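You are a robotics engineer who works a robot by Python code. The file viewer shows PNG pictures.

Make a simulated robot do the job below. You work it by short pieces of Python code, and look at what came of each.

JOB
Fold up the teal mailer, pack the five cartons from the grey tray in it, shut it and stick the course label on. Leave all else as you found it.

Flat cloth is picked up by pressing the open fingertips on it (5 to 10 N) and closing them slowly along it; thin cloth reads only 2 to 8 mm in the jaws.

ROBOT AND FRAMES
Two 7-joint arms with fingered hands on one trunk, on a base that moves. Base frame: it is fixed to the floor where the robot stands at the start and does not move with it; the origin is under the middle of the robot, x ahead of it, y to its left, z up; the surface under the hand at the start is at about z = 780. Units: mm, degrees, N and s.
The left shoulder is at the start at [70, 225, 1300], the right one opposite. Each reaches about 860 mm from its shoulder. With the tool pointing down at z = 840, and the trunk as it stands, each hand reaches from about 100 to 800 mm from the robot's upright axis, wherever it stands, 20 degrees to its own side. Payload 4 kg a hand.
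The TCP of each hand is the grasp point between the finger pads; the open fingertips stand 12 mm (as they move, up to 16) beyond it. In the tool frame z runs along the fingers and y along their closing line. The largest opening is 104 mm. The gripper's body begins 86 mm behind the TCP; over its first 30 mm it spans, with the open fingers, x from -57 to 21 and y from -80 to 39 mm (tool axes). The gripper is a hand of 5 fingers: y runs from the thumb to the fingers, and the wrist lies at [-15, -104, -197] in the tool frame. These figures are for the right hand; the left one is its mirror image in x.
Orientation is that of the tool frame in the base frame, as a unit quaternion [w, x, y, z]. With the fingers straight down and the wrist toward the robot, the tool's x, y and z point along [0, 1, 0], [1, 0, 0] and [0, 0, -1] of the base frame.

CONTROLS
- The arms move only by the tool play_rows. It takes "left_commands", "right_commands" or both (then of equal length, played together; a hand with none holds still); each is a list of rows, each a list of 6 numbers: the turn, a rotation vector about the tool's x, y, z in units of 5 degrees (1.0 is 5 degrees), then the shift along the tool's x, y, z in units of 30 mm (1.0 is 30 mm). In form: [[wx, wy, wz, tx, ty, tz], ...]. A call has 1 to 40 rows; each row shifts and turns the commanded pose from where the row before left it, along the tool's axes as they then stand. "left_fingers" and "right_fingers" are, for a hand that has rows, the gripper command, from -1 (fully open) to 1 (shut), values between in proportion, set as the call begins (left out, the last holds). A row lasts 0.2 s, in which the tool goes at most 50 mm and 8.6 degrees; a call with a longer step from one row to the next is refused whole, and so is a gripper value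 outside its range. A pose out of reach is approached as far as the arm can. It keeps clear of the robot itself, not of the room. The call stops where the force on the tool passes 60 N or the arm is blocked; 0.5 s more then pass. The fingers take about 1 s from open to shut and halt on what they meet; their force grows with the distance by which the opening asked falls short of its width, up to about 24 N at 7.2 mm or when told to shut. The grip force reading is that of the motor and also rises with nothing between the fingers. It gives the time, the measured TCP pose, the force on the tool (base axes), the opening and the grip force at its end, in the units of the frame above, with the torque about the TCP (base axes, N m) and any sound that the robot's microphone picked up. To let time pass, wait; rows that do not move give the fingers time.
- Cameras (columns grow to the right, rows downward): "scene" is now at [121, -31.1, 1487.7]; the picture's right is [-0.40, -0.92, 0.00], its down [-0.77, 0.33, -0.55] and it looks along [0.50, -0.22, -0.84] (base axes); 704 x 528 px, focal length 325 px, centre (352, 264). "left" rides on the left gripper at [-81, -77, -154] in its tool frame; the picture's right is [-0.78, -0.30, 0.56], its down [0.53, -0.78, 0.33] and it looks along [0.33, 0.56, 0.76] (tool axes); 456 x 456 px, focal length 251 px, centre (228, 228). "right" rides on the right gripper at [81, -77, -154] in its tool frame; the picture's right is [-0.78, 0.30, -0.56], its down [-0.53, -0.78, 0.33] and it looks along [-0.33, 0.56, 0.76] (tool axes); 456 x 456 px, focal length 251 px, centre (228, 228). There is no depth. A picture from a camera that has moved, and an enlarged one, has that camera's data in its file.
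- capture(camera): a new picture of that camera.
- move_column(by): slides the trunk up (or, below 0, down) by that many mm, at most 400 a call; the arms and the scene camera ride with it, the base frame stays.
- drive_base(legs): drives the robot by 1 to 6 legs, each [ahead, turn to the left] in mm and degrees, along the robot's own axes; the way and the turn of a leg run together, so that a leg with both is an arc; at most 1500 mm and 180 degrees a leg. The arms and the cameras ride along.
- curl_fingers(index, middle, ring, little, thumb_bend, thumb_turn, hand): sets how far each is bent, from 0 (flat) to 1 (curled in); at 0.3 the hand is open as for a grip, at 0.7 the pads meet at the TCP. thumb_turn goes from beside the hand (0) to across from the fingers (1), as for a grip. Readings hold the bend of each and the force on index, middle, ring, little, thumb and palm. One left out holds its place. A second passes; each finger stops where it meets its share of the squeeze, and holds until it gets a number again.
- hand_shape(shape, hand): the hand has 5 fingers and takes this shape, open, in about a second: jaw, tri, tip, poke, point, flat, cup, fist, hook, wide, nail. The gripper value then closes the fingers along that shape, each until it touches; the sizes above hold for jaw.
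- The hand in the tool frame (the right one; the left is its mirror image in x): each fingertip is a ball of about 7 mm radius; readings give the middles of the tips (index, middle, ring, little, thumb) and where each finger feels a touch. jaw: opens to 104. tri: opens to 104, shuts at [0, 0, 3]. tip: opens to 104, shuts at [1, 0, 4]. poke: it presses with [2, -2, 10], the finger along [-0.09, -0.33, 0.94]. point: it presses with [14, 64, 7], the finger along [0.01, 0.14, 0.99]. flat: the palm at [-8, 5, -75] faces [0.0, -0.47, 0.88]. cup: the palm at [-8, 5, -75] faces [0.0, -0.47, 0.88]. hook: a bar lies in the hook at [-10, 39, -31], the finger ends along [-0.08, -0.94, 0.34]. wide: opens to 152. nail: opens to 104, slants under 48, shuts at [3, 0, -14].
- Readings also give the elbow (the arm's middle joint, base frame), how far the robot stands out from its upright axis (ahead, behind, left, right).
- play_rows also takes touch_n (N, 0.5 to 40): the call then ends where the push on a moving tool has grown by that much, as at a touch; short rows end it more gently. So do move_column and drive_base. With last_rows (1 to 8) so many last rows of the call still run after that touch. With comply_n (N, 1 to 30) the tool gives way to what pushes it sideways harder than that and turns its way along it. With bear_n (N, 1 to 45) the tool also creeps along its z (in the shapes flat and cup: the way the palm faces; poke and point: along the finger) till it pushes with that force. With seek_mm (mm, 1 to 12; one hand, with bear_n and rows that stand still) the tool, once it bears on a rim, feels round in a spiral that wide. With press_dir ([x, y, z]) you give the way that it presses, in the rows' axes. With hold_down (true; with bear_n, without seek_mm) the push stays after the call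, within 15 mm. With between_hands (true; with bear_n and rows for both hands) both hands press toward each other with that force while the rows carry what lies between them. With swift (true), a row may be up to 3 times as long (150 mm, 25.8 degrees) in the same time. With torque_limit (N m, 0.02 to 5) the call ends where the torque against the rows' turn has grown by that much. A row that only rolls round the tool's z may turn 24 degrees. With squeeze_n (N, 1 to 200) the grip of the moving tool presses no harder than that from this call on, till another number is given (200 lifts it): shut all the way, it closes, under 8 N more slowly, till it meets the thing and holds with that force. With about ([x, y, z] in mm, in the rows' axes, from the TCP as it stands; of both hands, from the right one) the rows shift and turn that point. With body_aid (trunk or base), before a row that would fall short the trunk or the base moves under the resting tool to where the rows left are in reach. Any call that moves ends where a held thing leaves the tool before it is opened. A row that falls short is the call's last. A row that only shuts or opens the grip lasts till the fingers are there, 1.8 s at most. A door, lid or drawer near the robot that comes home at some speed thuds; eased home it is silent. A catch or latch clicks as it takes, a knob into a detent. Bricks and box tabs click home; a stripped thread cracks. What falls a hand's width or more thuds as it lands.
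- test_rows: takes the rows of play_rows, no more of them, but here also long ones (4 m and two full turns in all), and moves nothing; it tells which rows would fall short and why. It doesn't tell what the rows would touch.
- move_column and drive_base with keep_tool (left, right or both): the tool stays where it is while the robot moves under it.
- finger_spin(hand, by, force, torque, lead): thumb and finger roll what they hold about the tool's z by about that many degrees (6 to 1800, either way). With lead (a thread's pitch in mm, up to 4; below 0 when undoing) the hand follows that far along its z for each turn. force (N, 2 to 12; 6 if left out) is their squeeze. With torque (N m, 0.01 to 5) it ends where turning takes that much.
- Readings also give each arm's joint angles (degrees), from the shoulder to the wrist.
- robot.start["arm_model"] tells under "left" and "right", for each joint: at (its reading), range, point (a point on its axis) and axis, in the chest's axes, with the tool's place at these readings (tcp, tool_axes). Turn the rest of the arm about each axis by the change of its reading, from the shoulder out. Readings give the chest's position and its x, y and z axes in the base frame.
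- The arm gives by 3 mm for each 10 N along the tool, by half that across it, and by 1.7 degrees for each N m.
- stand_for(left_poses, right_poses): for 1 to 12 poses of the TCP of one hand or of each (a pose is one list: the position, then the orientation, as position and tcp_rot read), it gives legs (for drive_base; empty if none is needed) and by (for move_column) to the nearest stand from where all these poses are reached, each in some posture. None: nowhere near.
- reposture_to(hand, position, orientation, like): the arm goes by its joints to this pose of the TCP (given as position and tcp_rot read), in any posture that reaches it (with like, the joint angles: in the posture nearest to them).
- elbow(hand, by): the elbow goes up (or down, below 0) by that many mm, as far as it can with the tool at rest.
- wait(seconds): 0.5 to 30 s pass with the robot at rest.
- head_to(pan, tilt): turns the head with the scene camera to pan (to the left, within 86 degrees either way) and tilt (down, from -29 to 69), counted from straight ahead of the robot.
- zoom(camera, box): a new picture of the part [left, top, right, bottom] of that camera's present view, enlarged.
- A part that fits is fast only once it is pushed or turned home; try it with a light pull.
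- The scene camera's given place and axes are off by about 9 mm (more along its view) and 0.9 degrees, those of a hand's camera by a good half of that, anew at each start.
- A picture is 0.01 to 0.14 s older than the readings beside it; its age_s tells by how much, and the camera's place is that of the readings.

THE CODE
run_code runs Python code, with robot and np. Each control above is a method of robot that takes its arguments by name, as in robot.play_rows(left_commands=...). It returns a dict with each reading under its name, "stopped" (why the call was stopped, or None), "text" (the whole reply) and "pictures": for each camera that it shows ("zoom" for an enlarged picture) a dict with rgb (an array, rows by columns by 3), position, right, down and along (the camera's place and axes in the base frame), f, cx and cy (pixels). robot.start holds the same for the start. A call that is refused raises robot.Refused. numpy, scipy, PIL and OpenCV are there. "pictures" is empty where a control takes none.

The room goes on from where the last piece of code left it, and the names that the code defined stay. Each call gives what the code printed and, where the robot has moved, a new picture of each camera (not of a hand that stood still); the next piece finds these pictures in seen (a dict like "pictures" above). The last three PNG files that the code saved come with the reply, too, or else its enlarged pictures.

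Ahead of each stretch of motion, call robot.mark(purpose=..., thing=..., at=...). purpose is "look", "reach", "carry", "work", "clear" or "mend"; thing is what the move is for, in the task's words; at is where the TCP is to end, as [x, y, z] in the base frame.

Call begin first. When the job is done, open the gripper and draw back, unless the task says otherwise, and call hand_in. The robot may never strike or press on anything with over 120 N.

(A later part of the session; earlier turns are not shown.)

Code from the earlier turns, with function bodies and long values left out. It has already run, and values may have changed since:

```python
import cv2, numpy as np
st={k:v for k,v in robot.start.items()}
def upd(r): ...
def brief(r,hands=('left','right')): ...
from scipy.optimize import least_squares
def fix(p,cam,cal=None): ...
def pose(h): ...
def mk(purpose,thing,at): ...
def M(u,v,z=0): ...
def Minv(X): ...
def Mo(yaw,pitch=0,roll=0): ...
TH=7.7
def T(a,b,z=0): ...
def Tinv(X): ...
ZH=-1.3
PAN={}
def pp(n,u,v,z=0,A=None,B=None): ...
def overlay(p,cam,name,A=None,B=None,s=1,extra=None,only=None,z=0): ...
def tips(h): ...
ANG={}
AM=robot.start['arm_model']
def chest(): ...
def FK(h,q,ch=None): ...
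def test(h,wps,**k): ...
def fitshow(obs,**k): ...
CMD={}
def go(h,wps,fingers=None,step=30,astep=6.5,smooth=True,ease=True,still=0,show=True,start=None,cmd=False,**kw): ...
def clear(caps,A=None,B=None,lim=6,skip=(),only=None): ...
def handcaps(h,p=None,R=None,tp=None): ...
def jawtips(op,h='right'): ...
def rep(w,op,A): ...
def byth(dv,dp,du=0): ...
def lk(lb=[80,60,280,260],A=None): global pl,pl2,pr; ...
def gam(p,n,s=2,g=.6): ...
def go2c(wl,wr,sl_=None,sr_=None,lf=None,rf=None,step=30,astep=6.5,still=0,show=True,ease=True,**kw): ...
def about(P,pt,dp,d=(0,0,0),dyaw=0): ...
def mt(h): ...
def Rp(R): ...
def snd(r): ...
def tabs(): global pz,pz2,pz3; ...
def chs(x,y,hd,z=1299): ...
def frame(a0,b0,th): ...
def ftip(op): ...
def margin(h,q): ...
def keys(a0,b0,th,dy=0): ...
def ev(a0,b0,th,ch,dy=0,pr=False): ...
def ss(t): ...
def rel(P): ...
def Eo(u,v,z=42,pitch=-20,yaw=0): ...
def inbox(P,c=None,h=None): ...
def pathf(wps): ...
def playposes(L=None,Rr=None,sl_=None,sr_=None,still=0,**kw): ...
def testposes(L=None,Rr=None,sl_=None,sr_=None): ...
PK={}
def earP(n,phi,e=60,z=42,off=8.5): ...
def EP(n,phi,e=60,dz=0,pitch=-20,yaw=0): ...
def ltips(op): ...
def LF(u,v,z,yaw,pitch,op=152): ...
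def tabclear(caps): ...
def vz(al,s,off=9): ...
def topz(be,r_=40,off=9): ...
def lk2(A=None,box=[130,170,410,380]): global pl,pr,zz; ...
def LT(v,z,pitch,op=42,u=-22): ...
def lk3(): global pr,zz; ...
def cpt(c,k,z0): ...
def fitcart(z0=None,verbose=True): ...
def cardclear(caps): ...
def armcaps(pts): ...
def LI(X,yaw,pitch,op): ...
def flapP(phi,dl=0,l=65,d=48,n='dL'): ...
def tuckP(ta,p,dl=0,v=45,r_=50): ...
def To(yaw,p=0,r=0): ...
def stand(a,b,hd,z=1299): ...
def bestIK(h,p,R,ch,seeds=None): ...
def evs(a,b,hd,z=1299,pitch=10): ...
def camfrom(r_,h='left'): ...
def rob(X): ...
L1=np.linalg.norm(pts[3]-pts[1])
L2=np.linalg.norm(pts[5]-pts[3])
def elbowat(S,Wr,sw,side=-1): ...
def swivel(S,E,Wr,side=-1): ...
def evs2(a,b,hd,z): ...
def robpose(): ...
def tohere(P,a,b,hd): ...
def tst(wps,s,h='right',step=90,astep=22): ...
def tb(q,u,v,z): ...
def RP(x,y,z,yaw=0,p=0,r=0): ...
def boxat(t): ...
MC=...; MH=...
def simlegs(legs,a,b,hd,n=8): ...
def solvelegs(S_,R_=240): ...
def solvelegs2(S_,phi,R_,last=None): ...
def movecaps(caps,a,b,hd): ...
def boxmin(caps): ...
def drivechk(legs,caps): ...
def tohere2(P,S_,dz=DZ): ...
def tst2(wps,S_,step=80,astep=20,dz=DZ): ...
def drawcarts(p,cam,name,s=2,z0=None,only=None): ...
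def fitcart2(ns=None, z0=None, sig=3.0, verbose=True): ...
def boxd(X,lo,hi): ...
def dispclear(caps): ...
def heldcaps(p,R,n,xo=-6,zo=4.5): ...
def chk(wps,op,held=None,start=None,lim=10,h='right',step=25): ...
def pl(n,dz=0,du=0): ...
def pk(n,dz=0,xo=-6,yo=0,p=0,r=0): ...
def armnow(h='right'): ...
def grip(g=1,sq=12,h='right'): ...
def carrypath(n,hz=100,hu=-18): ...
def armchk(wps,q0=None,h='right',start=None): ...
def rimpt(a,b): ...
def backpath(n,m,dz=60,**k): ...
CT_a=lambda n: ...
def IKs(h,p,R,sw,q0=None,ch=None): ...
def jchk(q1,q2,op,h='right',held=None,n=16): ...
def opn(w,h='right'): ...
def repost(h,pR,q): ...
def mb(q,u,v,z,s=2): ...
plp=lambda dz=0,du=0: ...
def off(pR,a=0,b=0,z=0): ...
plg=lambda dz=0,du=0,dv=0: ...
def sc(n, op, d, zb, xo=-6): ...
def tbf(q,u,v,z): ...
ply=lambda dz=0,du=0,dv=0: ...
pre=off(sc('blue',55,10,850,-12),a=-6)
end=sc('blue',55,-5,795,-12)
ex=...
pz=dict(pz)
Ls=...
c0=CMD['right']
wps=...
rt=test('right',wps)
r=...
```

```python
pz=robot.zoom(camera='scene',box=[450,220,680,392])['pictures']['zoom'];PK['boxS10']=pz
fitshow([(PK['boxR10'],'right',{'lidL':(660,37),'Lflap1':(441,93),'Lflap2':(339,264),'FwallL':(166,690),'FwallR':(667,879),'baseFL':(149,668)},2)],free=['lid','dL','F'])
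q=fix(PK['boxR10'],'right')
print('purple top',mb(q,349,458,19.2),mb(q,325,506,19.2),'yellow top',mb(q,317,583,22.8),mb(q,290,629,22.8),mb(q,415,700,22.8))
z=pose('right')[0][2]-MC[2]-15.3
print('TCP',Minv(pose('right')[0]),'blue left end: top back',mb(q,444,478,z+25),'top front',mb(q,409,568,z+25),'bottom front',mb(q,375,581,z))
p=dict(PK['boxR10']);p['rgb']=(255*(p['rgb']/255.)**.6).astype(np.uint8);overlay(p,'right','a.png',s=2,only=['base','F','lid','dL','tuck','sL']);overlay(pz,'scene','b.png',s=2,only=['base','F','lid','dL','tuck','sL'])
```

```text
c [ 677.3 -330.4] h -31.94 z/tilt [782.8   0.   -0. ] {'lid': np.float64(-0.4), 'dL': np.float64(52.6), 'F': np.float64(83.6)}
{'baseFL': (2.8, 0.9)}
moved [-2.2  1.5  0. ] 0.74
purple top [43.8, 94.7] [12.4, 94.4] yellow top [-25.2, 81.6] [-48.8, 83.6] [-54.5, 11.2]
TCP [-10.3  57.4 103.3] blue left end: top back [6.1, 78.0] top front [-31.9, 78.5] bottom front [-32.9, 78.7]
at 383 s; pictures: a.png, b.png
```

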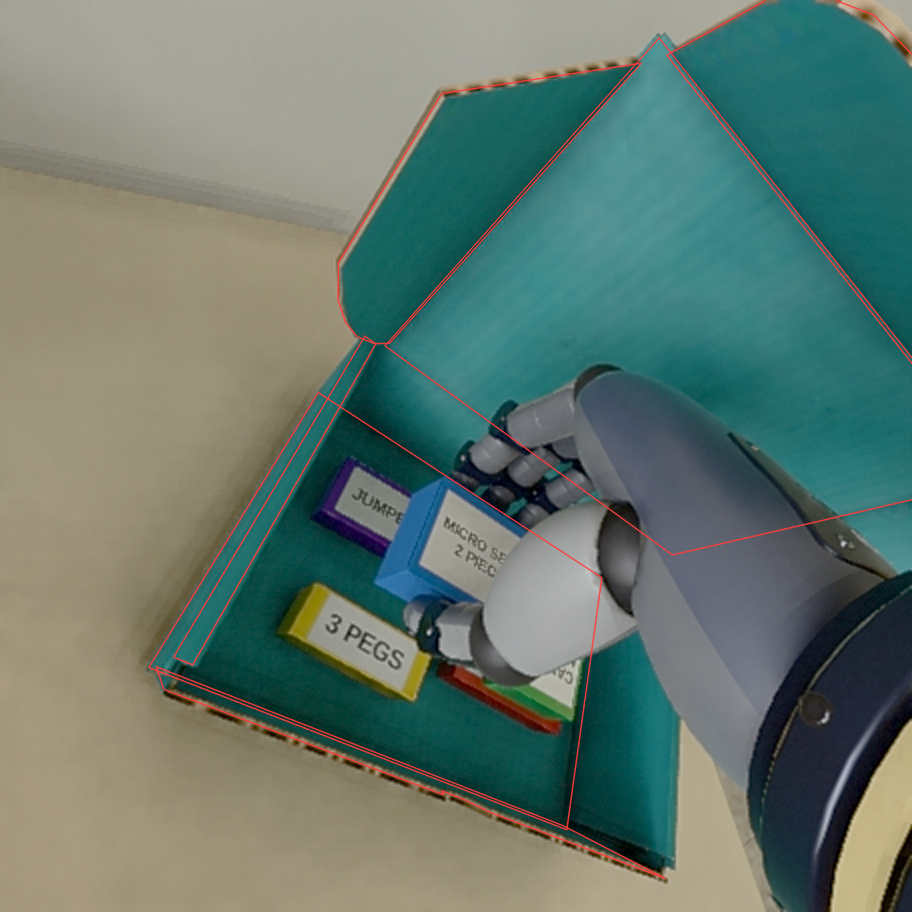

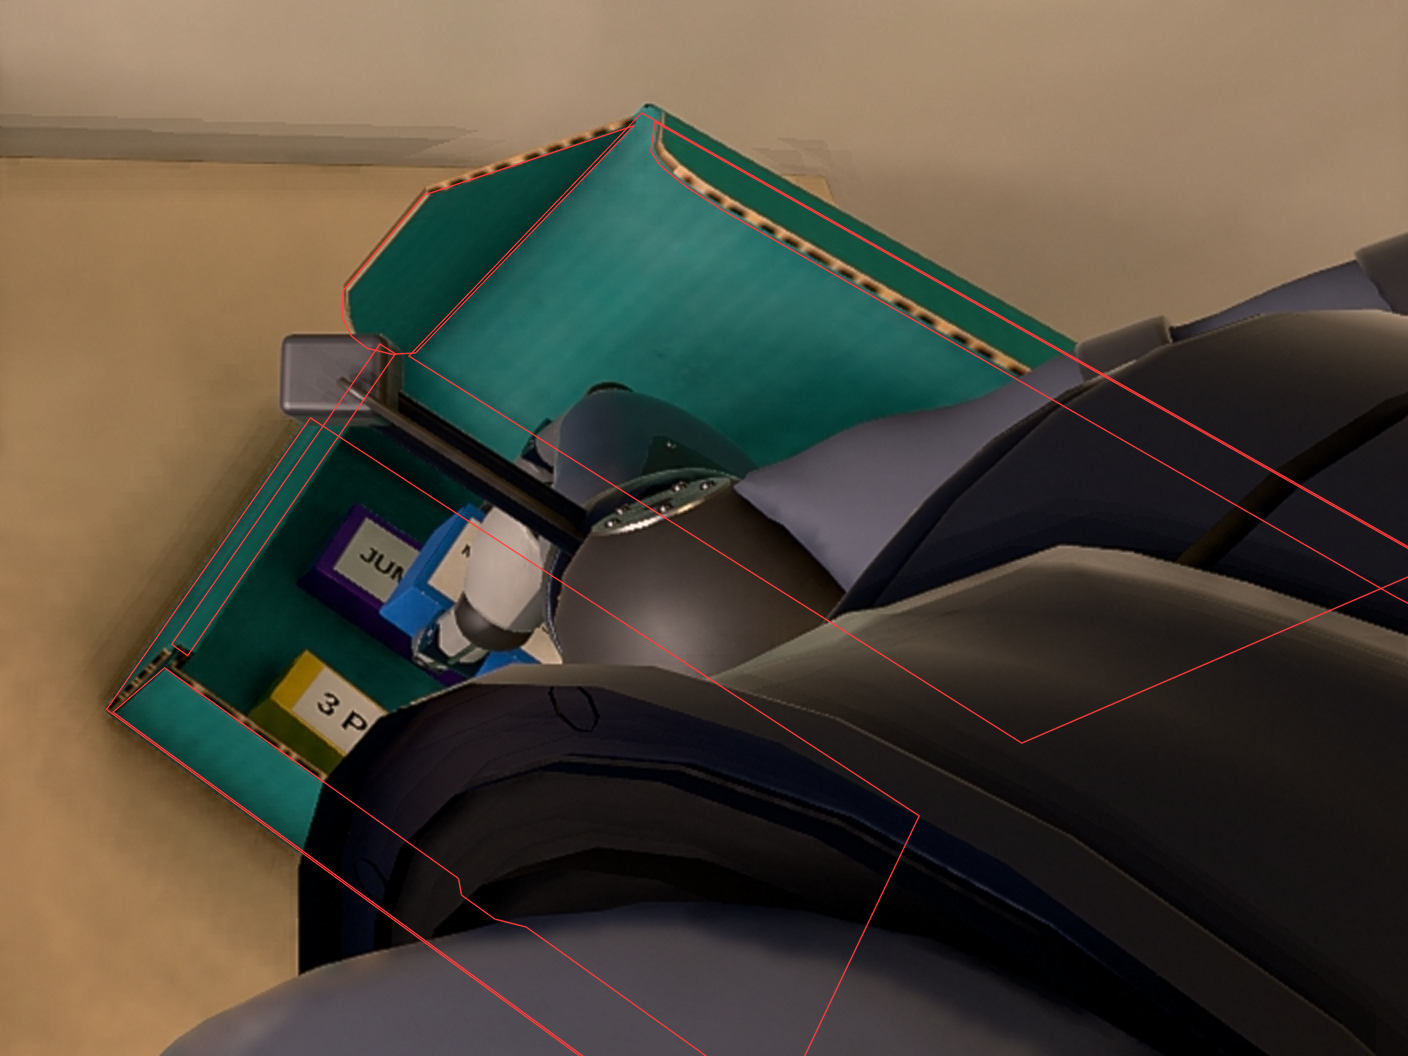

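```python
plb=lambda dz=0,du=0,dv=0:(M(15+du,15.5+dv,35+dz),Mo(0))
chk([plb(30,-6,10),plb(10,-1,1),plb()],49,'blue',lim=10)
r=go('right',[plb(30,-6,10),plb(10,-1,1),plb()],step=16,still=1,cmd=True);print(Minv(pose('right')[0]))
```

```text
n 4 box {'f1p-lid': (3, 3), 'f1m-lid': (4, 3), 'f1p-B': (3, 3), 'f1m-B': (4, 3), 'f2p-B': (9, 3), 'f2m-B': (10, 3), 'f2p-lid': (8, 3), 'f2m-lid': (9, 3)} disp (203, 'cam', 3) card (200, 'cam', 0)
t 385.4 stopped: None
right p [ 699.9 -325.   818. ] q [0.002, 0.875, 0.484, -0.004] F [-0.4, 0.4, 6.3] T [-0.04, 0.07, 0.0] w 36.3 ff [7.1, 3.2, 0.8, 2.0, 12.4, 0.0] J [-42.3, 81.2, -34.7, 112.2, -10.3, -59.7, 149.7]
{'right_touch': [[6.4, 19.9, 3.6], [-10.9, 19.6, 4.5], [-27.2, 19.0, 0.0], [-39.2, 17.4, -10.4], [-0.1, -21.6, 3.4]], "right joints allow a turn about the tool's z of": [120.0, -70.0]}
 rows 8 err [1.6 0.2 0.2] 0.5
[16.3 16.6 35.2]
at 385 s; pictures: scene, right
```

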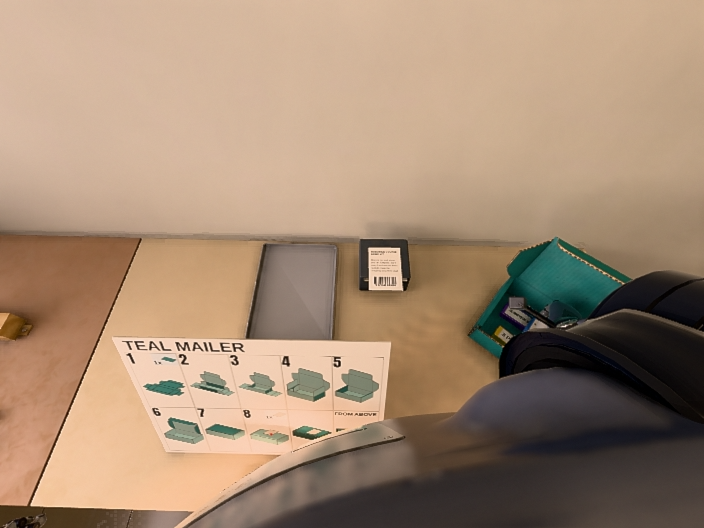

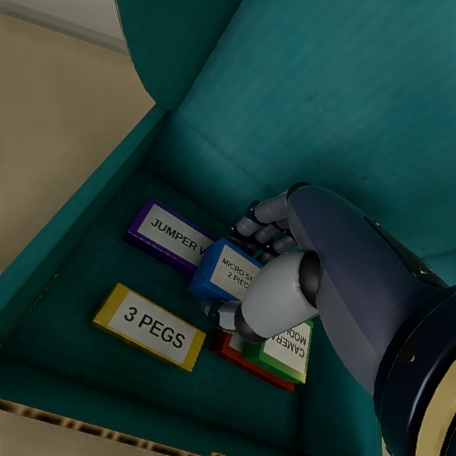

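```python
print(L1,L2,chest(),{k:v for k,v in st.items() if 'stand' in k or 'out' in k or 'base' in k or 'elbow' in k})
for n in('lid','dL','tuck','F','B','sL'): print(n,PAN[n])
print(np.array(AM['left']['range']).tolist())
```

```text
330.5276577166612 310.64180073992503 (array([ 283.5,   23.6, 1345.7]), array([[ 0.9, -0.5, -0. ],
       [ 0.5,  0.9,  0. ],
       [ 0. , -0. ,  1. ]])) {'left_elbow': [53.5, 532.3, 1327.2], 'right_elbow': [599.1, -425.5, 1290.6], 'stands out': [270.0, 270.0, 617.0, 618.0], "left joints allow a turn about the tool's z of": [200.0, -30.0], "right joints allow a turn about the tool's z of": [120.0, -70.0], 'right fingertips at the last pose, as now bent (base frame)': [[721.0, -288.0, 881.0], [711.0, -302.0, 881.0], [701.0, -314.0, 883.0], [692.0, -327.0, 896.0], [678.0, -266.0, 876.0]]}
lid ('B', (0, -1, 0), (152, 0, -1.3), [(152, -114.7), (311.5, -114.7), (311.5, 114.7), (152, 114.7)])
dL ('lid', (1, 0, 0), (0, 114.7, -1.3), [(155, 114.7), (158, 126), (168, 141), (182, 154), (200, 166), (222, 176), (283, 176), (305, 114.7)])
tuck ('lid', (0, -1, 0), (311.5, 0, -1.3), [(311.5, -110), (355, -110), (366, -107), (374, -99), (377, -88), (377, 88), (374, 99), (366, 107), (355, 110), (311.5, 110)])
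F ('base', (0, 1, 0), (-81.5, 0, -1.3), [(-81.5, -123), (-152, -123), (-152, -12), (-141, -6), (-141, 6), (-152, 12), (-152, 123), (-81.5, 123)])
B ('base', (0, -1, 0), (81.5, 0, -1.3), [(81.5, -123), (152, -123), (152, 123), (81.5, 123)])
sL ('oL', (1, 0, 0), (0, 197.3, -1.3), [(-79, 197.3), (-79, 203.7), (79, 203.7), (79, 197.3)])
[[-66.0, 170.0], [-23.0, 147.0], [-147.0, 147.0], [2.0, 144.0], [-164.0, 164.0], [-115.0, 115.0], [-172.0, 172.0]]
at 385 s; pictures: none, as the robot has not moved
```

```python
def LP(phi,l,d,v):
    # point in lid coordinates (d toward the inside, from the lid's mid-plane)
    return pp('lid',152+l,v,ZH+d,dict(ANG,lid=phi-ANG['B']+90))
print(ZH,Minv(LP(0,0,0,0)),Minv(LP(0,100,30,0)),Minv(LP(90,159.5,0,0)))
def tipat(h,X,R,op,k=0): return (X-R@jawtips(op,h)[k],R)
def flapT(h,phi,th,s,l=118,gap=9.4,yaw=None,pitch=42,op=76):
    g=1 if h=='left' else -1;t=np.radians(th)
    X=LP(phi,l,s*np.sin(t)-gap*np.cos(t),g*(114.7+s*np.cos(t)+gap*np.sin(t)))
    return tipat(h,X,Mo(yaw if yaw is not None else(-55 if h=='left' else 65),pitch),op)
def tuckT(h,phi,th,s,yaw=0,pitch=None,op=42,gap=9.4,v=0):
    t=np.radians(th);X=LP(phi,159.5+s*np.cos(t)+gap*np.sin(t),s*np.sin(t)-gap*np.cos(t),v)
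    return tipat(h,X,Mo(yaw,pitch if pitch is not None else 116-phi),op,4)
SEQ={'Lflap':('left',[flapT('left',0,53,37,gap=25),flapT('left',0,100,30),flapT('left',35,100,30),flapT('left',65,100,30)]),
'Rflap':('right',[flapT('right',0,38,39,gap=25),flapT('right',0,100,30),flapT('right',35,100,30),flapT('right',65,100,30)]),
'Lback':('left',[(M(95,0,45),Mo(-90,15))]),'Rback':('right',[(M(95,0,45),Mo(90,15))]),
'Ltuck':('left',[tuckT('left',50,57,40,-25,45),tuckT('left',72,103,38,-25,44),(M(-85,0,75),Mo(-25,15))]),
'Rtuck':('right',[tuckT('right',50,57,40,15,45),tuckT('right',72,103,38,15,44),(M(-85,0,75),Mo(15,15))]),
'Rpick':('right',[(T(437,540,73),To(35,62))]),'Rlay':('right',[(M(-47,-30,92),Mo(35,62))]),'Lpress':('left',[(M(30,-20,80),Mo(-45,20))])}
SEEDS=([20,40,-30,90,0,-50,20],[-20,50,0,100,0,-60,80],[40,30,-50,80,70,-50,-30],[10,30,-30,100,-70,-50,60],[-30,20,0,110,90,60,-90])
def swscan(h,P,ch,sws=(10,35,60,85,110)):
    o=[];
    for sw in sws:
        best=None
        for q0 in SEEDS[:3]:
            q,e=IKs(h,*P,sw,q0,ch);pts=FK(h,q,ch)[2];ok=e<1.5 and abs(swivel(pts[1],pts[3],pts[5],-1 if h=='right' else 1)-sw)<3
            if ok and(best is None or margin(h,q)>best[0]): best=(margin(h,q),cardclear(armcaps(pts))[0],q)
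            if best and best[0]>15: break
        o.append('--' if best is None else '%d/%d'%(best[0],best[1]))
    return o
def evalstand(a,b,hd,z,names):
    ch=stand(a,b,hd,z);print('STAND',a,b,hd,z)
    for n in names:
        h,Ps=SEQ[n]
        for i,P in enumerate(Ps):
            S_=FK(h,np.zeros(7)+[0,20,0,40,0,0,0],ch)[2][1];Wr=P[0]+P[1]@np.array([-15 if h=='right' else 15,-104,-197.])
            print(' ',n,i,'d',round(np.linalg.norm(Wr-S_)),swscan(h,P,ch),'hand-card',cardclear(handcaps(h,*P,jawtips(60,h)))[0])
import time;t=time.time()
evalstand(-90,400,-20,1300,list(SEQ));print(time.time()-t)
```

```text
-1.3 [82.8  0.  69.2] [ 52.8   0.  169.2] [-76.7   0.   69.2]
STAND -90 400 -20 1300
  Lflap 0 d 551 ['32/-42', '46/-50', '31/-8', '1/61', '--'] hand-card 161
  Lflap 1 d 522 ['32/-44', '47/-37', '34/-22', '1/56', '--'] hand-card 136
  Lflap 2 d 502 ['31/-42', '47/-33', '36/-41', '59/21', '39/83'] hand-card 95
  Lflap 3 d 525 ['30/-46', '45/-40', '59/-33', '66/-17', '44/44'] hand-card 100
  Rflap 0 d 419 ['27/468', '38/537', '38/537', '38/537', '38/537'] hand-card 532
  Rflap 1 d 394 ['26/461', '32/537', '32/537', '32/537', '32/537'] hand-card 483
  Rflap 2 d 385 ['19/450', '30/534', '30/537', '30/537', '30/537'] hand-card 442
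  Rflap 3 d 422 ['17/444', '35/514', '37/522', '38/522', '39/522'] hand-card 426
  Lback 0 d 646 ['--', '--', '--', '--', '--'] hand-card 301
  Rback 0 d 541 ['28/452', '41/498', '52/505', '47/505', '1/505'] hand-card 442
  Ltuck 0 d 333 ['19/49', '19/19', '19/-21', '19/-7', '11/36'] hand-card 94
  Ltuck 1 d 402 ['34/28', '34/-2', '34/-30', '34/-44', '10/2'] hand-card 88
  Ltuck 2 d 371 ['27/42', '27/2', '27/-36', '27/2', '12/54'] hand-card 124
  Rtuck 0 d 358 ['24/232', '17/232', '1/232', '--', '--'] hand-card 157
  Rtuck 1 d 423 ['39/212', '22/212', '6/212', '--', '--'] hand-card 143
  Rtuck 2 d 384 ['30/227', '22/227', '14/227', '13/227', '8/227'] hand-card 155
  Rpick 0 d 622 ['3/148', '5/148', '5/148', '3/148', '--'] hand-card 79
  Rlay 0 d 454 ['38/313', '46/313', '36/313', '17/313', '1/313'] hand-card 236
  Lpress 0 d 477 ['26/9', '39/-42', '48/-21', '48/57', '23/113'] hand-card 208
38.849547386169434
at 385 s; pictures: none, as the robot has not moved
```

```python
MC0,MH0=MC.copy(),MH
def setbox(a,b,hd):
    global MC,MH
    MC=T(a,b,2.8);MH=TH+hd
def mkseq():
    return {'Lflap':('left',[flapT('left',0,53,37,gap=25),flapT('left',0,100,30),flapT('left',65,100,30)]),
'Rflap':('right',[flapT('right',0,38,39,gap=25),flapT('right',0,100,30),flapT('right',65,100,30)]),
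'Lback':('left',[(M(95,50,45),Mo(-75,25))]),
'Rtuck':('right',[tuckT('right',50,57,40,25,45),tuckT('right',72,103,38,25,44),(M(-85,0,75),Mo(25,15))]),
'Rpick':('right',[(T(437,545,73),To(20,62))]),'Rlay':('right',[(M(-47,-25,92),Mo(20,62))]),'Lpress':('left',[(M(30,-20,80),Mo(-45,20))]),
'Ldrag':('left',[(M(-84,20,52),Mo(0,10))])}
SEQ0=mkseq()
setbox(230,195,0);SEQ=mkseq();SEQ['Ldrag0']=SEQ0['Ldrag']
evalstand(-260,235,0,1290,['Ldrag0','Ldrag','Lflap','Rflap','Lback','Rtuck'])
evalstand(-215,262,30,1250,['Rpick','Rlay','Lpress'])
MC,MH=MC0.copy(),MH0
```

```text
STAND -260 235 0 1290
  Ldrag0 0 d 473 ['27/144', '42/125', '51/107', '51/98', '25/102'] hand-card 157
  Ldrag 0 d 413 ['30/269', '29/197', '24/148', '24/132', '12/179'] hand-card 296
  Lflap 0 d 466 ['32/6', '50/6', '43/6', '50/6', '37/6'] hand-card 4
  Lflap 1 d 446 ['31/31', '44/31', '44/31', '--', '33/31'] hand-card 39
  Lflap 2 d 454 ['27/57', '45/57', '47/57', '47/57', '42/57'] hand-card 62
  Rflap 0 d 536 ['28/644', '43/692', '33/696', '65/696', '46/696'] hand-card 536
  Rflap 1 d 500 ['31/633', '48/673', '36/673', '59/673', '43/673'] hand-card 491
  Rflap 2 d 501 ['28/632', '45/675', '59/675', '59/675', '59/675'] hand-card 488
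  Lback 0 d 586 ['25/83', '35/63', '42/48', '16/42', '--'] hand-card 125
  Rtuck 0 d 315 ['15/473', '15/473', '15/473', '15/473', '9/473'] hand-card 339
  Rtuck 1 d 386 ['30/455', '30/455', '30/455', '30/455', '8/455'] hand-card 338
  Rtuck 2 d 354 ['23/441', '23/441', '23/441', '23/441', '12/441'] hand-card 340
STAND -215 262 30 1250
  Rpick 0 d 598 ['17/88', '25/88', '29/88', '30/88', '23/88'] hand-card 53
  Rlay 0 d 376 ['--', '--', '--', '11/461', '14/461'] hand-card 377
  Lpress 0 d 519 ['6/203', '13/172', '15/152', '12/148', '5/161'] hand-card 233
at 385 s; pictures: none, as the robot has not moved
```

```python
def flapT(h,phi,th,s,l=118,gap=9.4,yaw=None,pitch=42,op=76):
    g=1 if h=='left' else -1;t=np.radians(th)
    X=LP(phi,l,s*np.sin(t)-gap*np.cos(t),g*(114.7+s*np.cos(t)+gap*np.sin(t)))
    return tipat(h,X,Mo(yaw if yaw is not None else(-48 if h=='left' else 60),pitch),op)
setbox(205,175,0);SEQ=mkseq();SEQ['Ldrag0']=SEQ0['Ldrag']
evalstand(-280,215,0,1290,['Ldrag0','Lflap','Lback','Rtuck'])
MC,MH=MC0.copy(),MH0
c,h0=robpose();t0_=Tinv(c+[0,0,780]);hd0=h0-TH;print(t0_,hd0)
def solvelegs(fn,x0,goal):
    s=least_squares(lambda x:np.concatenate([np.array(simlegs(fn(x),t0_[0],t0_[1],hd0,20)[-1])-goal,(x-x0)*1e-3]),np.array(x0,float));return [[round(float(a)),round(float(b),1)] for a,b in fn(s.x)]
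PR=RP(235,-345,930,-20,15)
qR,e=IKs('right',*PR,70,[-55,20,15,125,-30,-20,66]);print(qR.round(),e)
capsR=handcaps('right',*PR,jawtips(50))+armcaps(FK('right',qR)[2])
capsL=handcaps('left')+armcaps(FK('left',np.array(st['left_joint angles'],float))[2])
for t1,s0,s1 in((50,-130,-110),(55,-170,-80),(45,-80,-130),(60,-190,-60)):
    legs=solvelegs(lambda x:[[s0,0],[s1,t1],[x[0],0],[x[1],-(hd0+t1)]],[-250,0],np.array([-280,215,0]))
    path=simlegs(legs,t0_[0],t0_[1],hd0,10)
    print(legs,drivechk(legs,capsR),drivechk(legs,capsL)[0],'leg',min(np.hypot(a-55,b-55) for a,b,_ in path).round(),'col',max(a-60*np.cos(np.radians(h))+75*abs(np.sin(np.radians(h))) for a,b,h in path).round())
```

```text
STAND -280 215 0 1290
  Ldrag0 0 d 486 ['27/147', '42/132', '53/117', '55/109', '27/112'] hand-card 157
  Lflap 0 d 440 ['31/56', '43/56', '43/56', '43/56', '36/56'] hand-card 57
  Lflap 1 d 421 ['30/87', '38/87', '38/87', '38/87', '31/87'] hand-card 94
  Lflap 2 d 436 ['27/112', '42/112', '42/112', '42/112', '40/112'] hand-card 115
  Lback 0 d 582 ['25/105', '35/89', '43/74', '16/67', '--'] hand-card 135
  Rtuck 0 d 313 ['15/501', '15/501', '15/501', '15/501', '8/501'] hand-card 362
  Rtuck 1 d 384 ['30/482', '30/482', '30/482', '30/482', '7/482'] hand-card 358
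  Rtuck 2 d 351 ['23/468', '23/468', '23/468', '23/468', '11/468'] hand-card 359
[-11.3 610.8   0. ] 23.3
[-60.   3.  18. 138.   2. -29.  19.] 2.625574240307564e-13
[[-130, 0.0], [-110, 50.0], [-277, 0.0], [2, -73.3]] [(-8, 'f0p', -196, 66), (73, 'thumb-F', -28, 23)] (178, 'f0d', -28, 23) leg 371.0 col -49.0
[[-170, 0.0], [-80, 55.0], [-266, 0.0], [-14, -78.3]] [(-8, 'f2p', -213, 70), (74, 'f1d-oL', -34, 23)] (181, 'f0d', -34, 23) leg 366.0 col -52.0
[[-80, 0.0], [-130, 45.0], [-296, 0.0], [3, -68.3]] [(-11, 'palm', -173, 68), (71, 'thumb-F', -22, 23)] (174, 'f0d', -22, 23) leg 371.0 col -44.0
[[-190, 0.0], [-60, 60.0], [-249, 0.0], [-45, -83.3]] [(-8, 'f2p', -218, 75), (73, 'f1d-oR', -257, 48)] (183, 'f0d', -36, 23) leg 355.0 col -54.0
at 385 s; pictures: none, as the robot has not moved
```

```python
for hp in((170,-440,925,-35,15),(200,-420,925,-30,15),(140,-470,925,-40,10)):
    PR=RP(*hp);print(hp,'M',Minv(PR[0]).round(),clear(handcaps('right',*PR,jawtips(50)),lim=40))
    qR,e=IKs('right',*PR,75,[-55,20,15,125,-30,-20,66]);print(qR.round(),round(e))
    capsR=handcaps('right',*PR,jawtips(50))+armcaps(FK('right',qR)[2])
    for t1,s1 in((38,-90),(42,-150),(48,-200),(55,-260)):
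        legs=solvelegs(lambda x:[[s1,t1],[x[0],0],[x[1],-(hd0+t1)]],[-250,0],np.array([-280,215,0]))
        path=simlegs(legs,t0_[0],t0_[1],hd0,10)
        print('  ',legs,drivechk(legs,capsR),'leg',min(np.hypot(a-55,b-55) for a,b,_ in path).round(),'col',max(a-60*np.cos(np.radians(h))+75*abs(np.sin(np.radians(h))) for a,b,h in path).round())
```

```text
(170, -440, 925, -35, 15) M [-52.  46. 142.] {}
[-59.  -9.  39. 133.  28. -27.   0.] 0
   [[-90, 38.0], [-364, 0.0], [-35, -61.3]] [(38, 'cam', -77, 61), (17, 'f3m-dR', -254, 53)] leg 354.0 col -39.0
   [[-150, 42.0], [-294, 0.0], [-51, -65.3]] [(69, 'cam', -116, 65), (18, 'f1p-dR', -247, 47)] leg 348.0 col -43.0
   [[-200, 48.0], [-216, 0.0], [-89, -71.3]] [(89, 'cam', -143, 71), (1, 'f3p-dR', -225, 51)] leg 336.0 col -47.0
   [[-260, 55.0], [-137, 0.0], [-116, -78.3]] [(76, 'palm', -169, 78), (0, 'f1p-dR', -221, 45)] leg 330.0 col -51.0
(200, -420, 925, -30, 15) M [-56.  81. 142.] {}
[-60.  -2.  32. 134.  18. -28.  11.] 0
   [[-90, 38.0], [-364, 0.0], [-35, -61.3]] [(18, 'cam', -77, 61), (30, 'f1m-dR', -257, 44)] leg 354.0 col -39.0
   [[-150, 42.0], [-294, 0.0], [-51, -65.3]] [(55, 'cam', -116, 65), (18, 'f3m-dR', -247, 47)] leg 348.0 col -43.0
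   [[-200, 48.0], [-216, 0.0], [-89, -71.3]] [(66, 'palm', -143, 71), (16, 'f1p-dR', -233, 41)] leg 336.0 col -47.0
   [[-260, 55.0], [-137, 0.0], [-116, -78.3]] [(43, 'palm', -169, 78), (-2, 'f3m-dR', -221, 45)] leg 330.0 col -51.0
(140, -470, 925, -40, 10) M [-38.   5. 142.] {}
[-59.  -7.  45. 131.  32. -34.   3.] 0
   [[-90, 38.0], [-364, 0.0], [-35, -61.3]] [(65, 'cam', -77, 61), (-1, 'f1p-dR', -254, 53)] leg 354.0 col -39.0
   [[-150, 42.0], [-294, 0.0], [-51, -65.3]] [(82, 'cam', -116, 65), (-7, 'f3p-dR', -243, 56)] leg 348.0 col -43.0
   [[-200, 48.0], [-216, 0.0], [-89, -71.3]] [(93, 'cam', -143, 71), (-9, 'f1p-dR', -225, 51)] leg 336.0 col -47.0
   [[-260, 55.0], [-137, 0.0], [-116, -78.3]] [(112, 'cam', -169, 78), (2, 'f3p-dR', -210, 56)] leg 330.0 col -51.0
at 385 s; pictures: none, as the robot has not moved
```

```python
for hp in((200,-400,925,-25,15),(185,-380,925,-20,15),(160,-390,920,-20,15)):
    PR=RP(*hp);print(hp,'M',Minv(PR[0]).round(),clear(handcaps('right',*PR,jawtips(50)),lim=40))
    qR,e=IKs('right',*PR,75,[-55,20,15,125,-30,-20,66]);print(qR.round(),round(e))
    capsR=handcaps('right',*PR,jawtips(50))+armcaps(FK('right',qR)[2])
    for t1,s1 in((38,-130),(36,-170),(40,-190),(44,-220)):
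        legs=solvelegs(lambda x:[[s1,t1],[x[0],0],[x[1],-(hd0+t1)]],[-250,0],np.array([-285,215,0]))
        path=simlegs(legs,t0_[0],t0_[1],hd0,10)
        print('  ',legs,drivechk(legs,capsR),'leg',min(np.hypot(a-55,b-55) for a,b,_ in path).round())
```

```text
(200, -400, 925, -25, 15) M [-73.  91. 142.] {}
[-60.  -5.  32. 134.  29. -27.  -4.] 0
   [[-130, 38.0], [-344, 0.0], [-18, -61.3]] [(66, 'cam', -106, 61), (55, 'thumb-F', -28, 29)] leg 367.0
   [[-170, 36.0], [-353, 0.0], [39, -59.3]] [(102, 'palm', -137, 59), (55, 'thumb-F', -33, 28)] leg 376.0
   [[-190, 40.0], [-297, 0.0], [-6, -63.3]] [(87, 'palm', -147, 63), (56, 'thumb-F', -36, 29)] leg 373.0
   [[-220, 44.0], [-243, 0.0], [-37, -67.3]] [(76, 'palm', -162, 67), (48, 'f3m-dR', -262, 48)] leg 359.0
(185, -380, 925, -20, 15) M [-98.  86. 142.] {}
[-59. -14.  36. 135.  50. -31. -32.] 0
   [[-130, 38.0], [-344, 0.0], [-18, -61.3]] [(78, 'palm', -106, 61), (63, 'thumb-F', -28, 29)] leg 367.0
   [[-170, 36.0], [-353, 0.0], [39, -59.3]] [(96, 'palm', -137, 59), (65, 'thumb-F', -33, 28)] leg 376.0
   [[-190, 40.0], [-297, 0.0], [-6, -63.3]] [(82, 'f0p', -147, 63), (65, 'thumb-F', -36, 29)] leg 373.0
   [[-220, 44.0], [-243, 0.0], [-37, -67.3]] [(69, 'f0p', -162, 67), (66, 'thumb-F', -39, 30)] leg 359.0
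(160, -390, 920, -20, 15) M [-101.   59.  137.] {}
[-57. -19.  44. 132.  64. -35. -48.] 0
   [[-130, 38.0], [-344, 0.0], [-18, -61.3]] [(99, 'palm', -106, 61), (59, 'thumb-F', -28, 29)] leg 367.0
   [[-170, 36.0], [-353, 0.0], [39, -59.3]] [(119, 'f0p', -137, 59), (61, 'thumb-F', -33, 28)] leg 376.0
   [[-190, 40.0], [-297, 0.0], [-6, -63.3]] [(105, 'f0p', -147, 63), (61, 'thumb-F', -36, 29)] leg 373.0
   [[-220, 44.0], [-243, 0.0], [-37, -67.3]] [(92, 'f0p', -162, 67), (62, 'thumb-F', -39, 30)] leg 359.0
at 385 s; pictures: none, as the robot has not moved
```

```python
PR=RP(200,-400,925,-25,15)
ex=[(M(11,17,62),Mo(0)),(M(-25,45,115),Mo(12,5)),PR]
chk(ex,49,lim=12);q_=armchk(ex);rt=test('right',ex)
if 'every row' in rt['text']:
    mk('clear','blue carton',PR[0])
    r=opn(49)
    r=go('right',ex,step=30,astep=7,cmd=True)
    p=robot.capture(camera='right')['pictures']['right'];PK['boxR11']=p;gam(p,'a.png',2,.6)
```

```text
n 9 box {'f1p-lid': (7, 0), 'f1m-lid': (8, 0)} disp (183, 'f0d', 8) card (139, 'cam', 7)
arm-card (218, 'fore', 3) arm-box {} swivel,err [(167, 0), (171, 0), (176, 0), (-179, 0), (-175, 0)] J [-49.  89. -43. 134. -49. -79. 140.]
every row is in reach
t 387.4 stopped: None
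right p [ 700.5 -326.6  818.5] q [0.002, 0.875, 0.485, -0.003] F [0.4, 0.2, 0.8] T [-0.04, 0.0, 0.02] w 47.8 ff [0.1, 0.2, 0.0, 0.0, 0.0, 0.0] J [-42.5, 81.5, -34.7, 112.3, -10.4, -59.6, 150.1]
{'left_mean force': [-0.15, -0.17, -0.03], 'right_mean force': [-0.09, -0.22, 0.71], "right joints allow a turn about the tool's z of": [120.0, -70.0]}
t 389.5 stopped: None
right p [ 664.8 -215.4  924.3] q [0.088, 0.663, 0.737, 0.096] F [0.1, -0.2, 0.5] T [-0.03, 0.03, -0.02] w 48.0 ff [0.1, 0.0, 0.0, 0.0, 0.0, 0.0] J [-50.4, 88.7, -41.4, 134.1, -48.9, -78.8, 139.5]
{"right joints allow a turn about the tool's z of": [100.0, -170.0]}
 rows 9 err [ 2.  -0.6 -0.7] 0.1
at 390 s; pictures: scene, right, a.png
```

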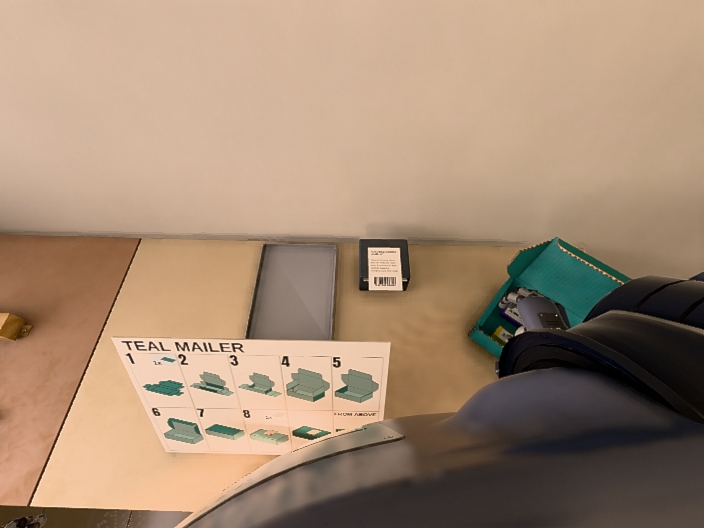

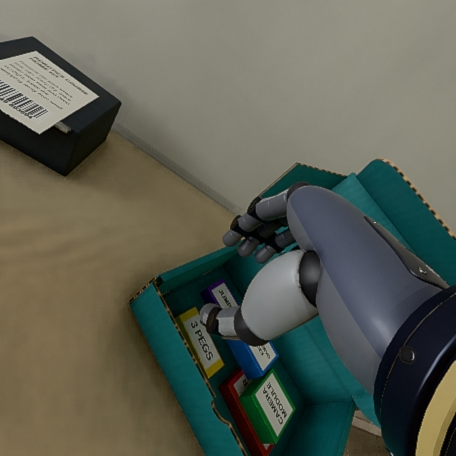

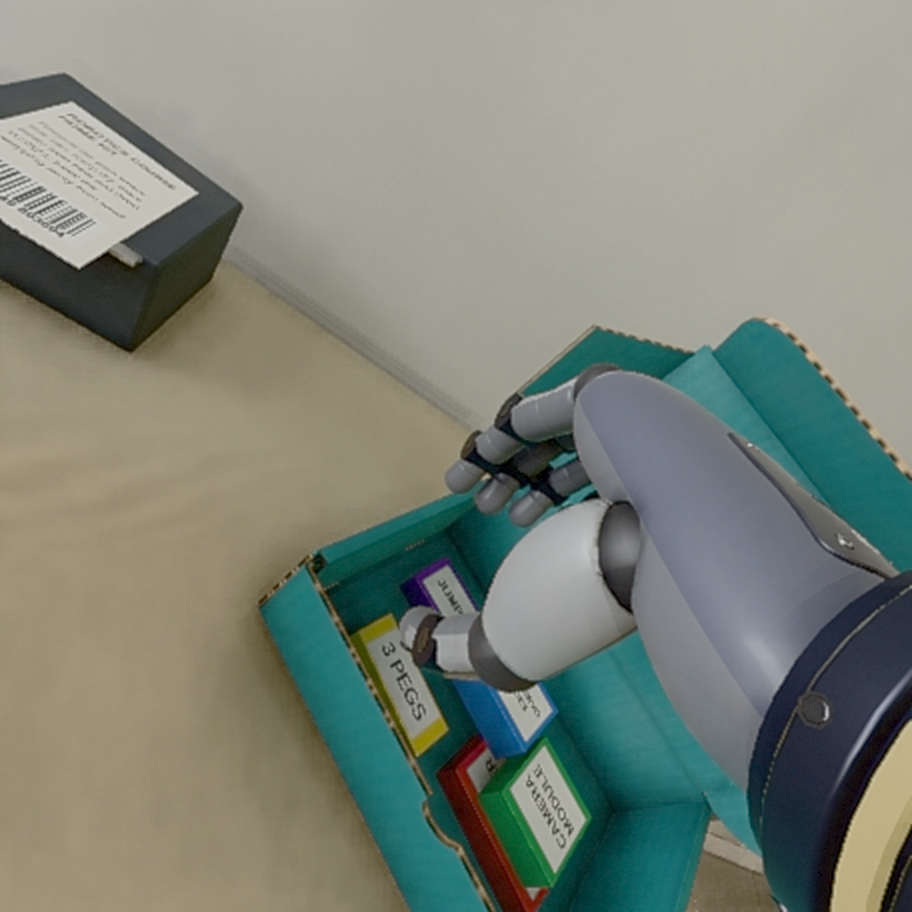

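```python
PK['labR5']=PK['boxR11']
capsR=handcaps('right')+armcaps(FK('right',np.array(st['right_joint angles'],float))[2])
legs=solvelegs(lambda x:[[-175,x[1]],[x[0],0],[0,-(hd0+x[1])]],[-320,38],np.array([-282,215,0]))
print(legs,drivechk(legs,capsR),drivechk(legs,capsL)[0])
ck=drivechk(legs,capsR)
if ck[0][0]>50 and ck[1][0]>40:
    mk('reach','teal mailer',M(-84,20,52))
    r=upd(robot.drive_base(legs=legs));brief(r);c,h0=robpose();print(Tinv(c+[0,0,780]),h0-TH)
    for h in('left','right'): CMD[h]=pose(h)
```

```text
[[-175, 39.2], [-314, 0.0], [0, -62.5]] [(89, 'palm', -137, 62), (54, 'thumb-F', -34, 29)] (216, 'f0d', -34, 29)
t 396.3 stopped: None
left p [169.5  37.1 923.6] q [0.19, 0.707, 0.659, 0.174] F [0.3, 0.6, 1.0] T [0.0, 0.02, 0.0] w 83.9 ff [0.0, 0.0, 0.0, 0.0, 0.0, 0.0] J [-10.2, 90.2, -96.5, 109.2, -98.5, -79.9, 157.9]
right p [ 326.  -768.8  925.2] q [0.104, 0.797, 0.59, 0.077] F [-0.1, 0.4, -0.1] T [0.04, -0.04, -0.01] w 48.0 ff [0.0, 0.1, 0.1, 0.0, 0.0, 0.0] J [-50.4, 88.8, -41.5, 134.1, -48.9, -78.8, 139.7]
[-281.8  218.9    0. ] 0.4999999999999991
at 396 s; pictures: scene, right, left
```

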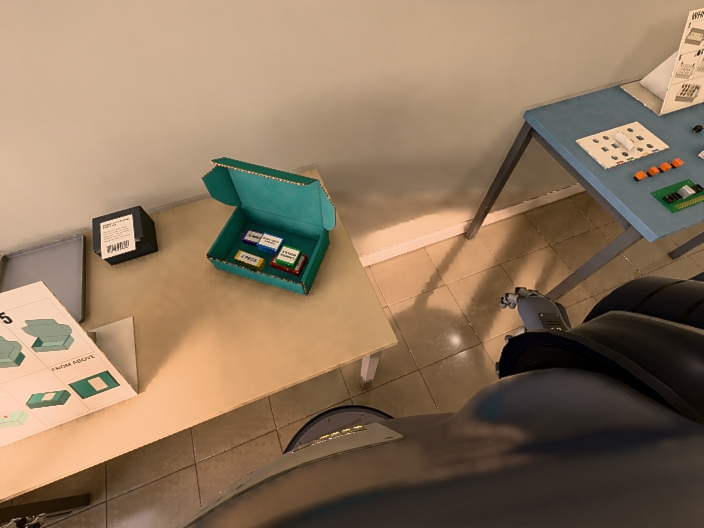

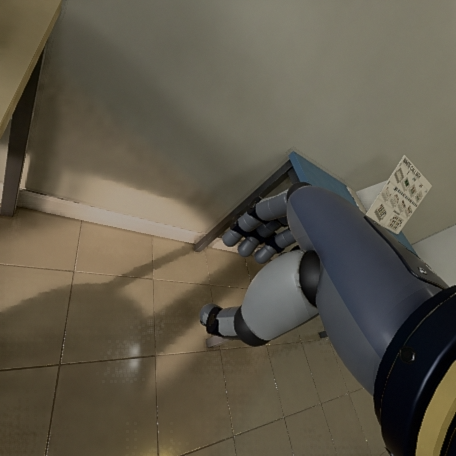

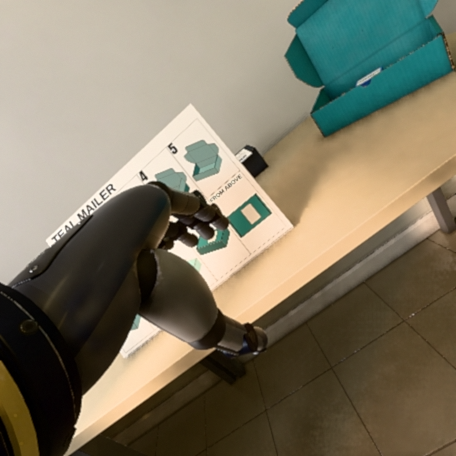

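```python
pz=robot.zoom(camera='scene',box=[180,145,380,295])['pictures']['zoom'];PK['boxS12']=pz
overlay(pz,'scene','a.png',s=2,only=['base','F','B','lid','dL','dR','tuck','sL','sR']);gam(pz,'b.png',2,.7)
pl_=robot.zoom(camera='left',box=[276,0,456,180])['pictures']['zoom'];PK['boxL12']=pl_;overlay(pl_,'left','c.png',s=2,only=['base','F','B','lid','dL','dR','tuck','sL','sR'])
```

```text
at 396 s; pictures: a.png, b.png, c.png
```

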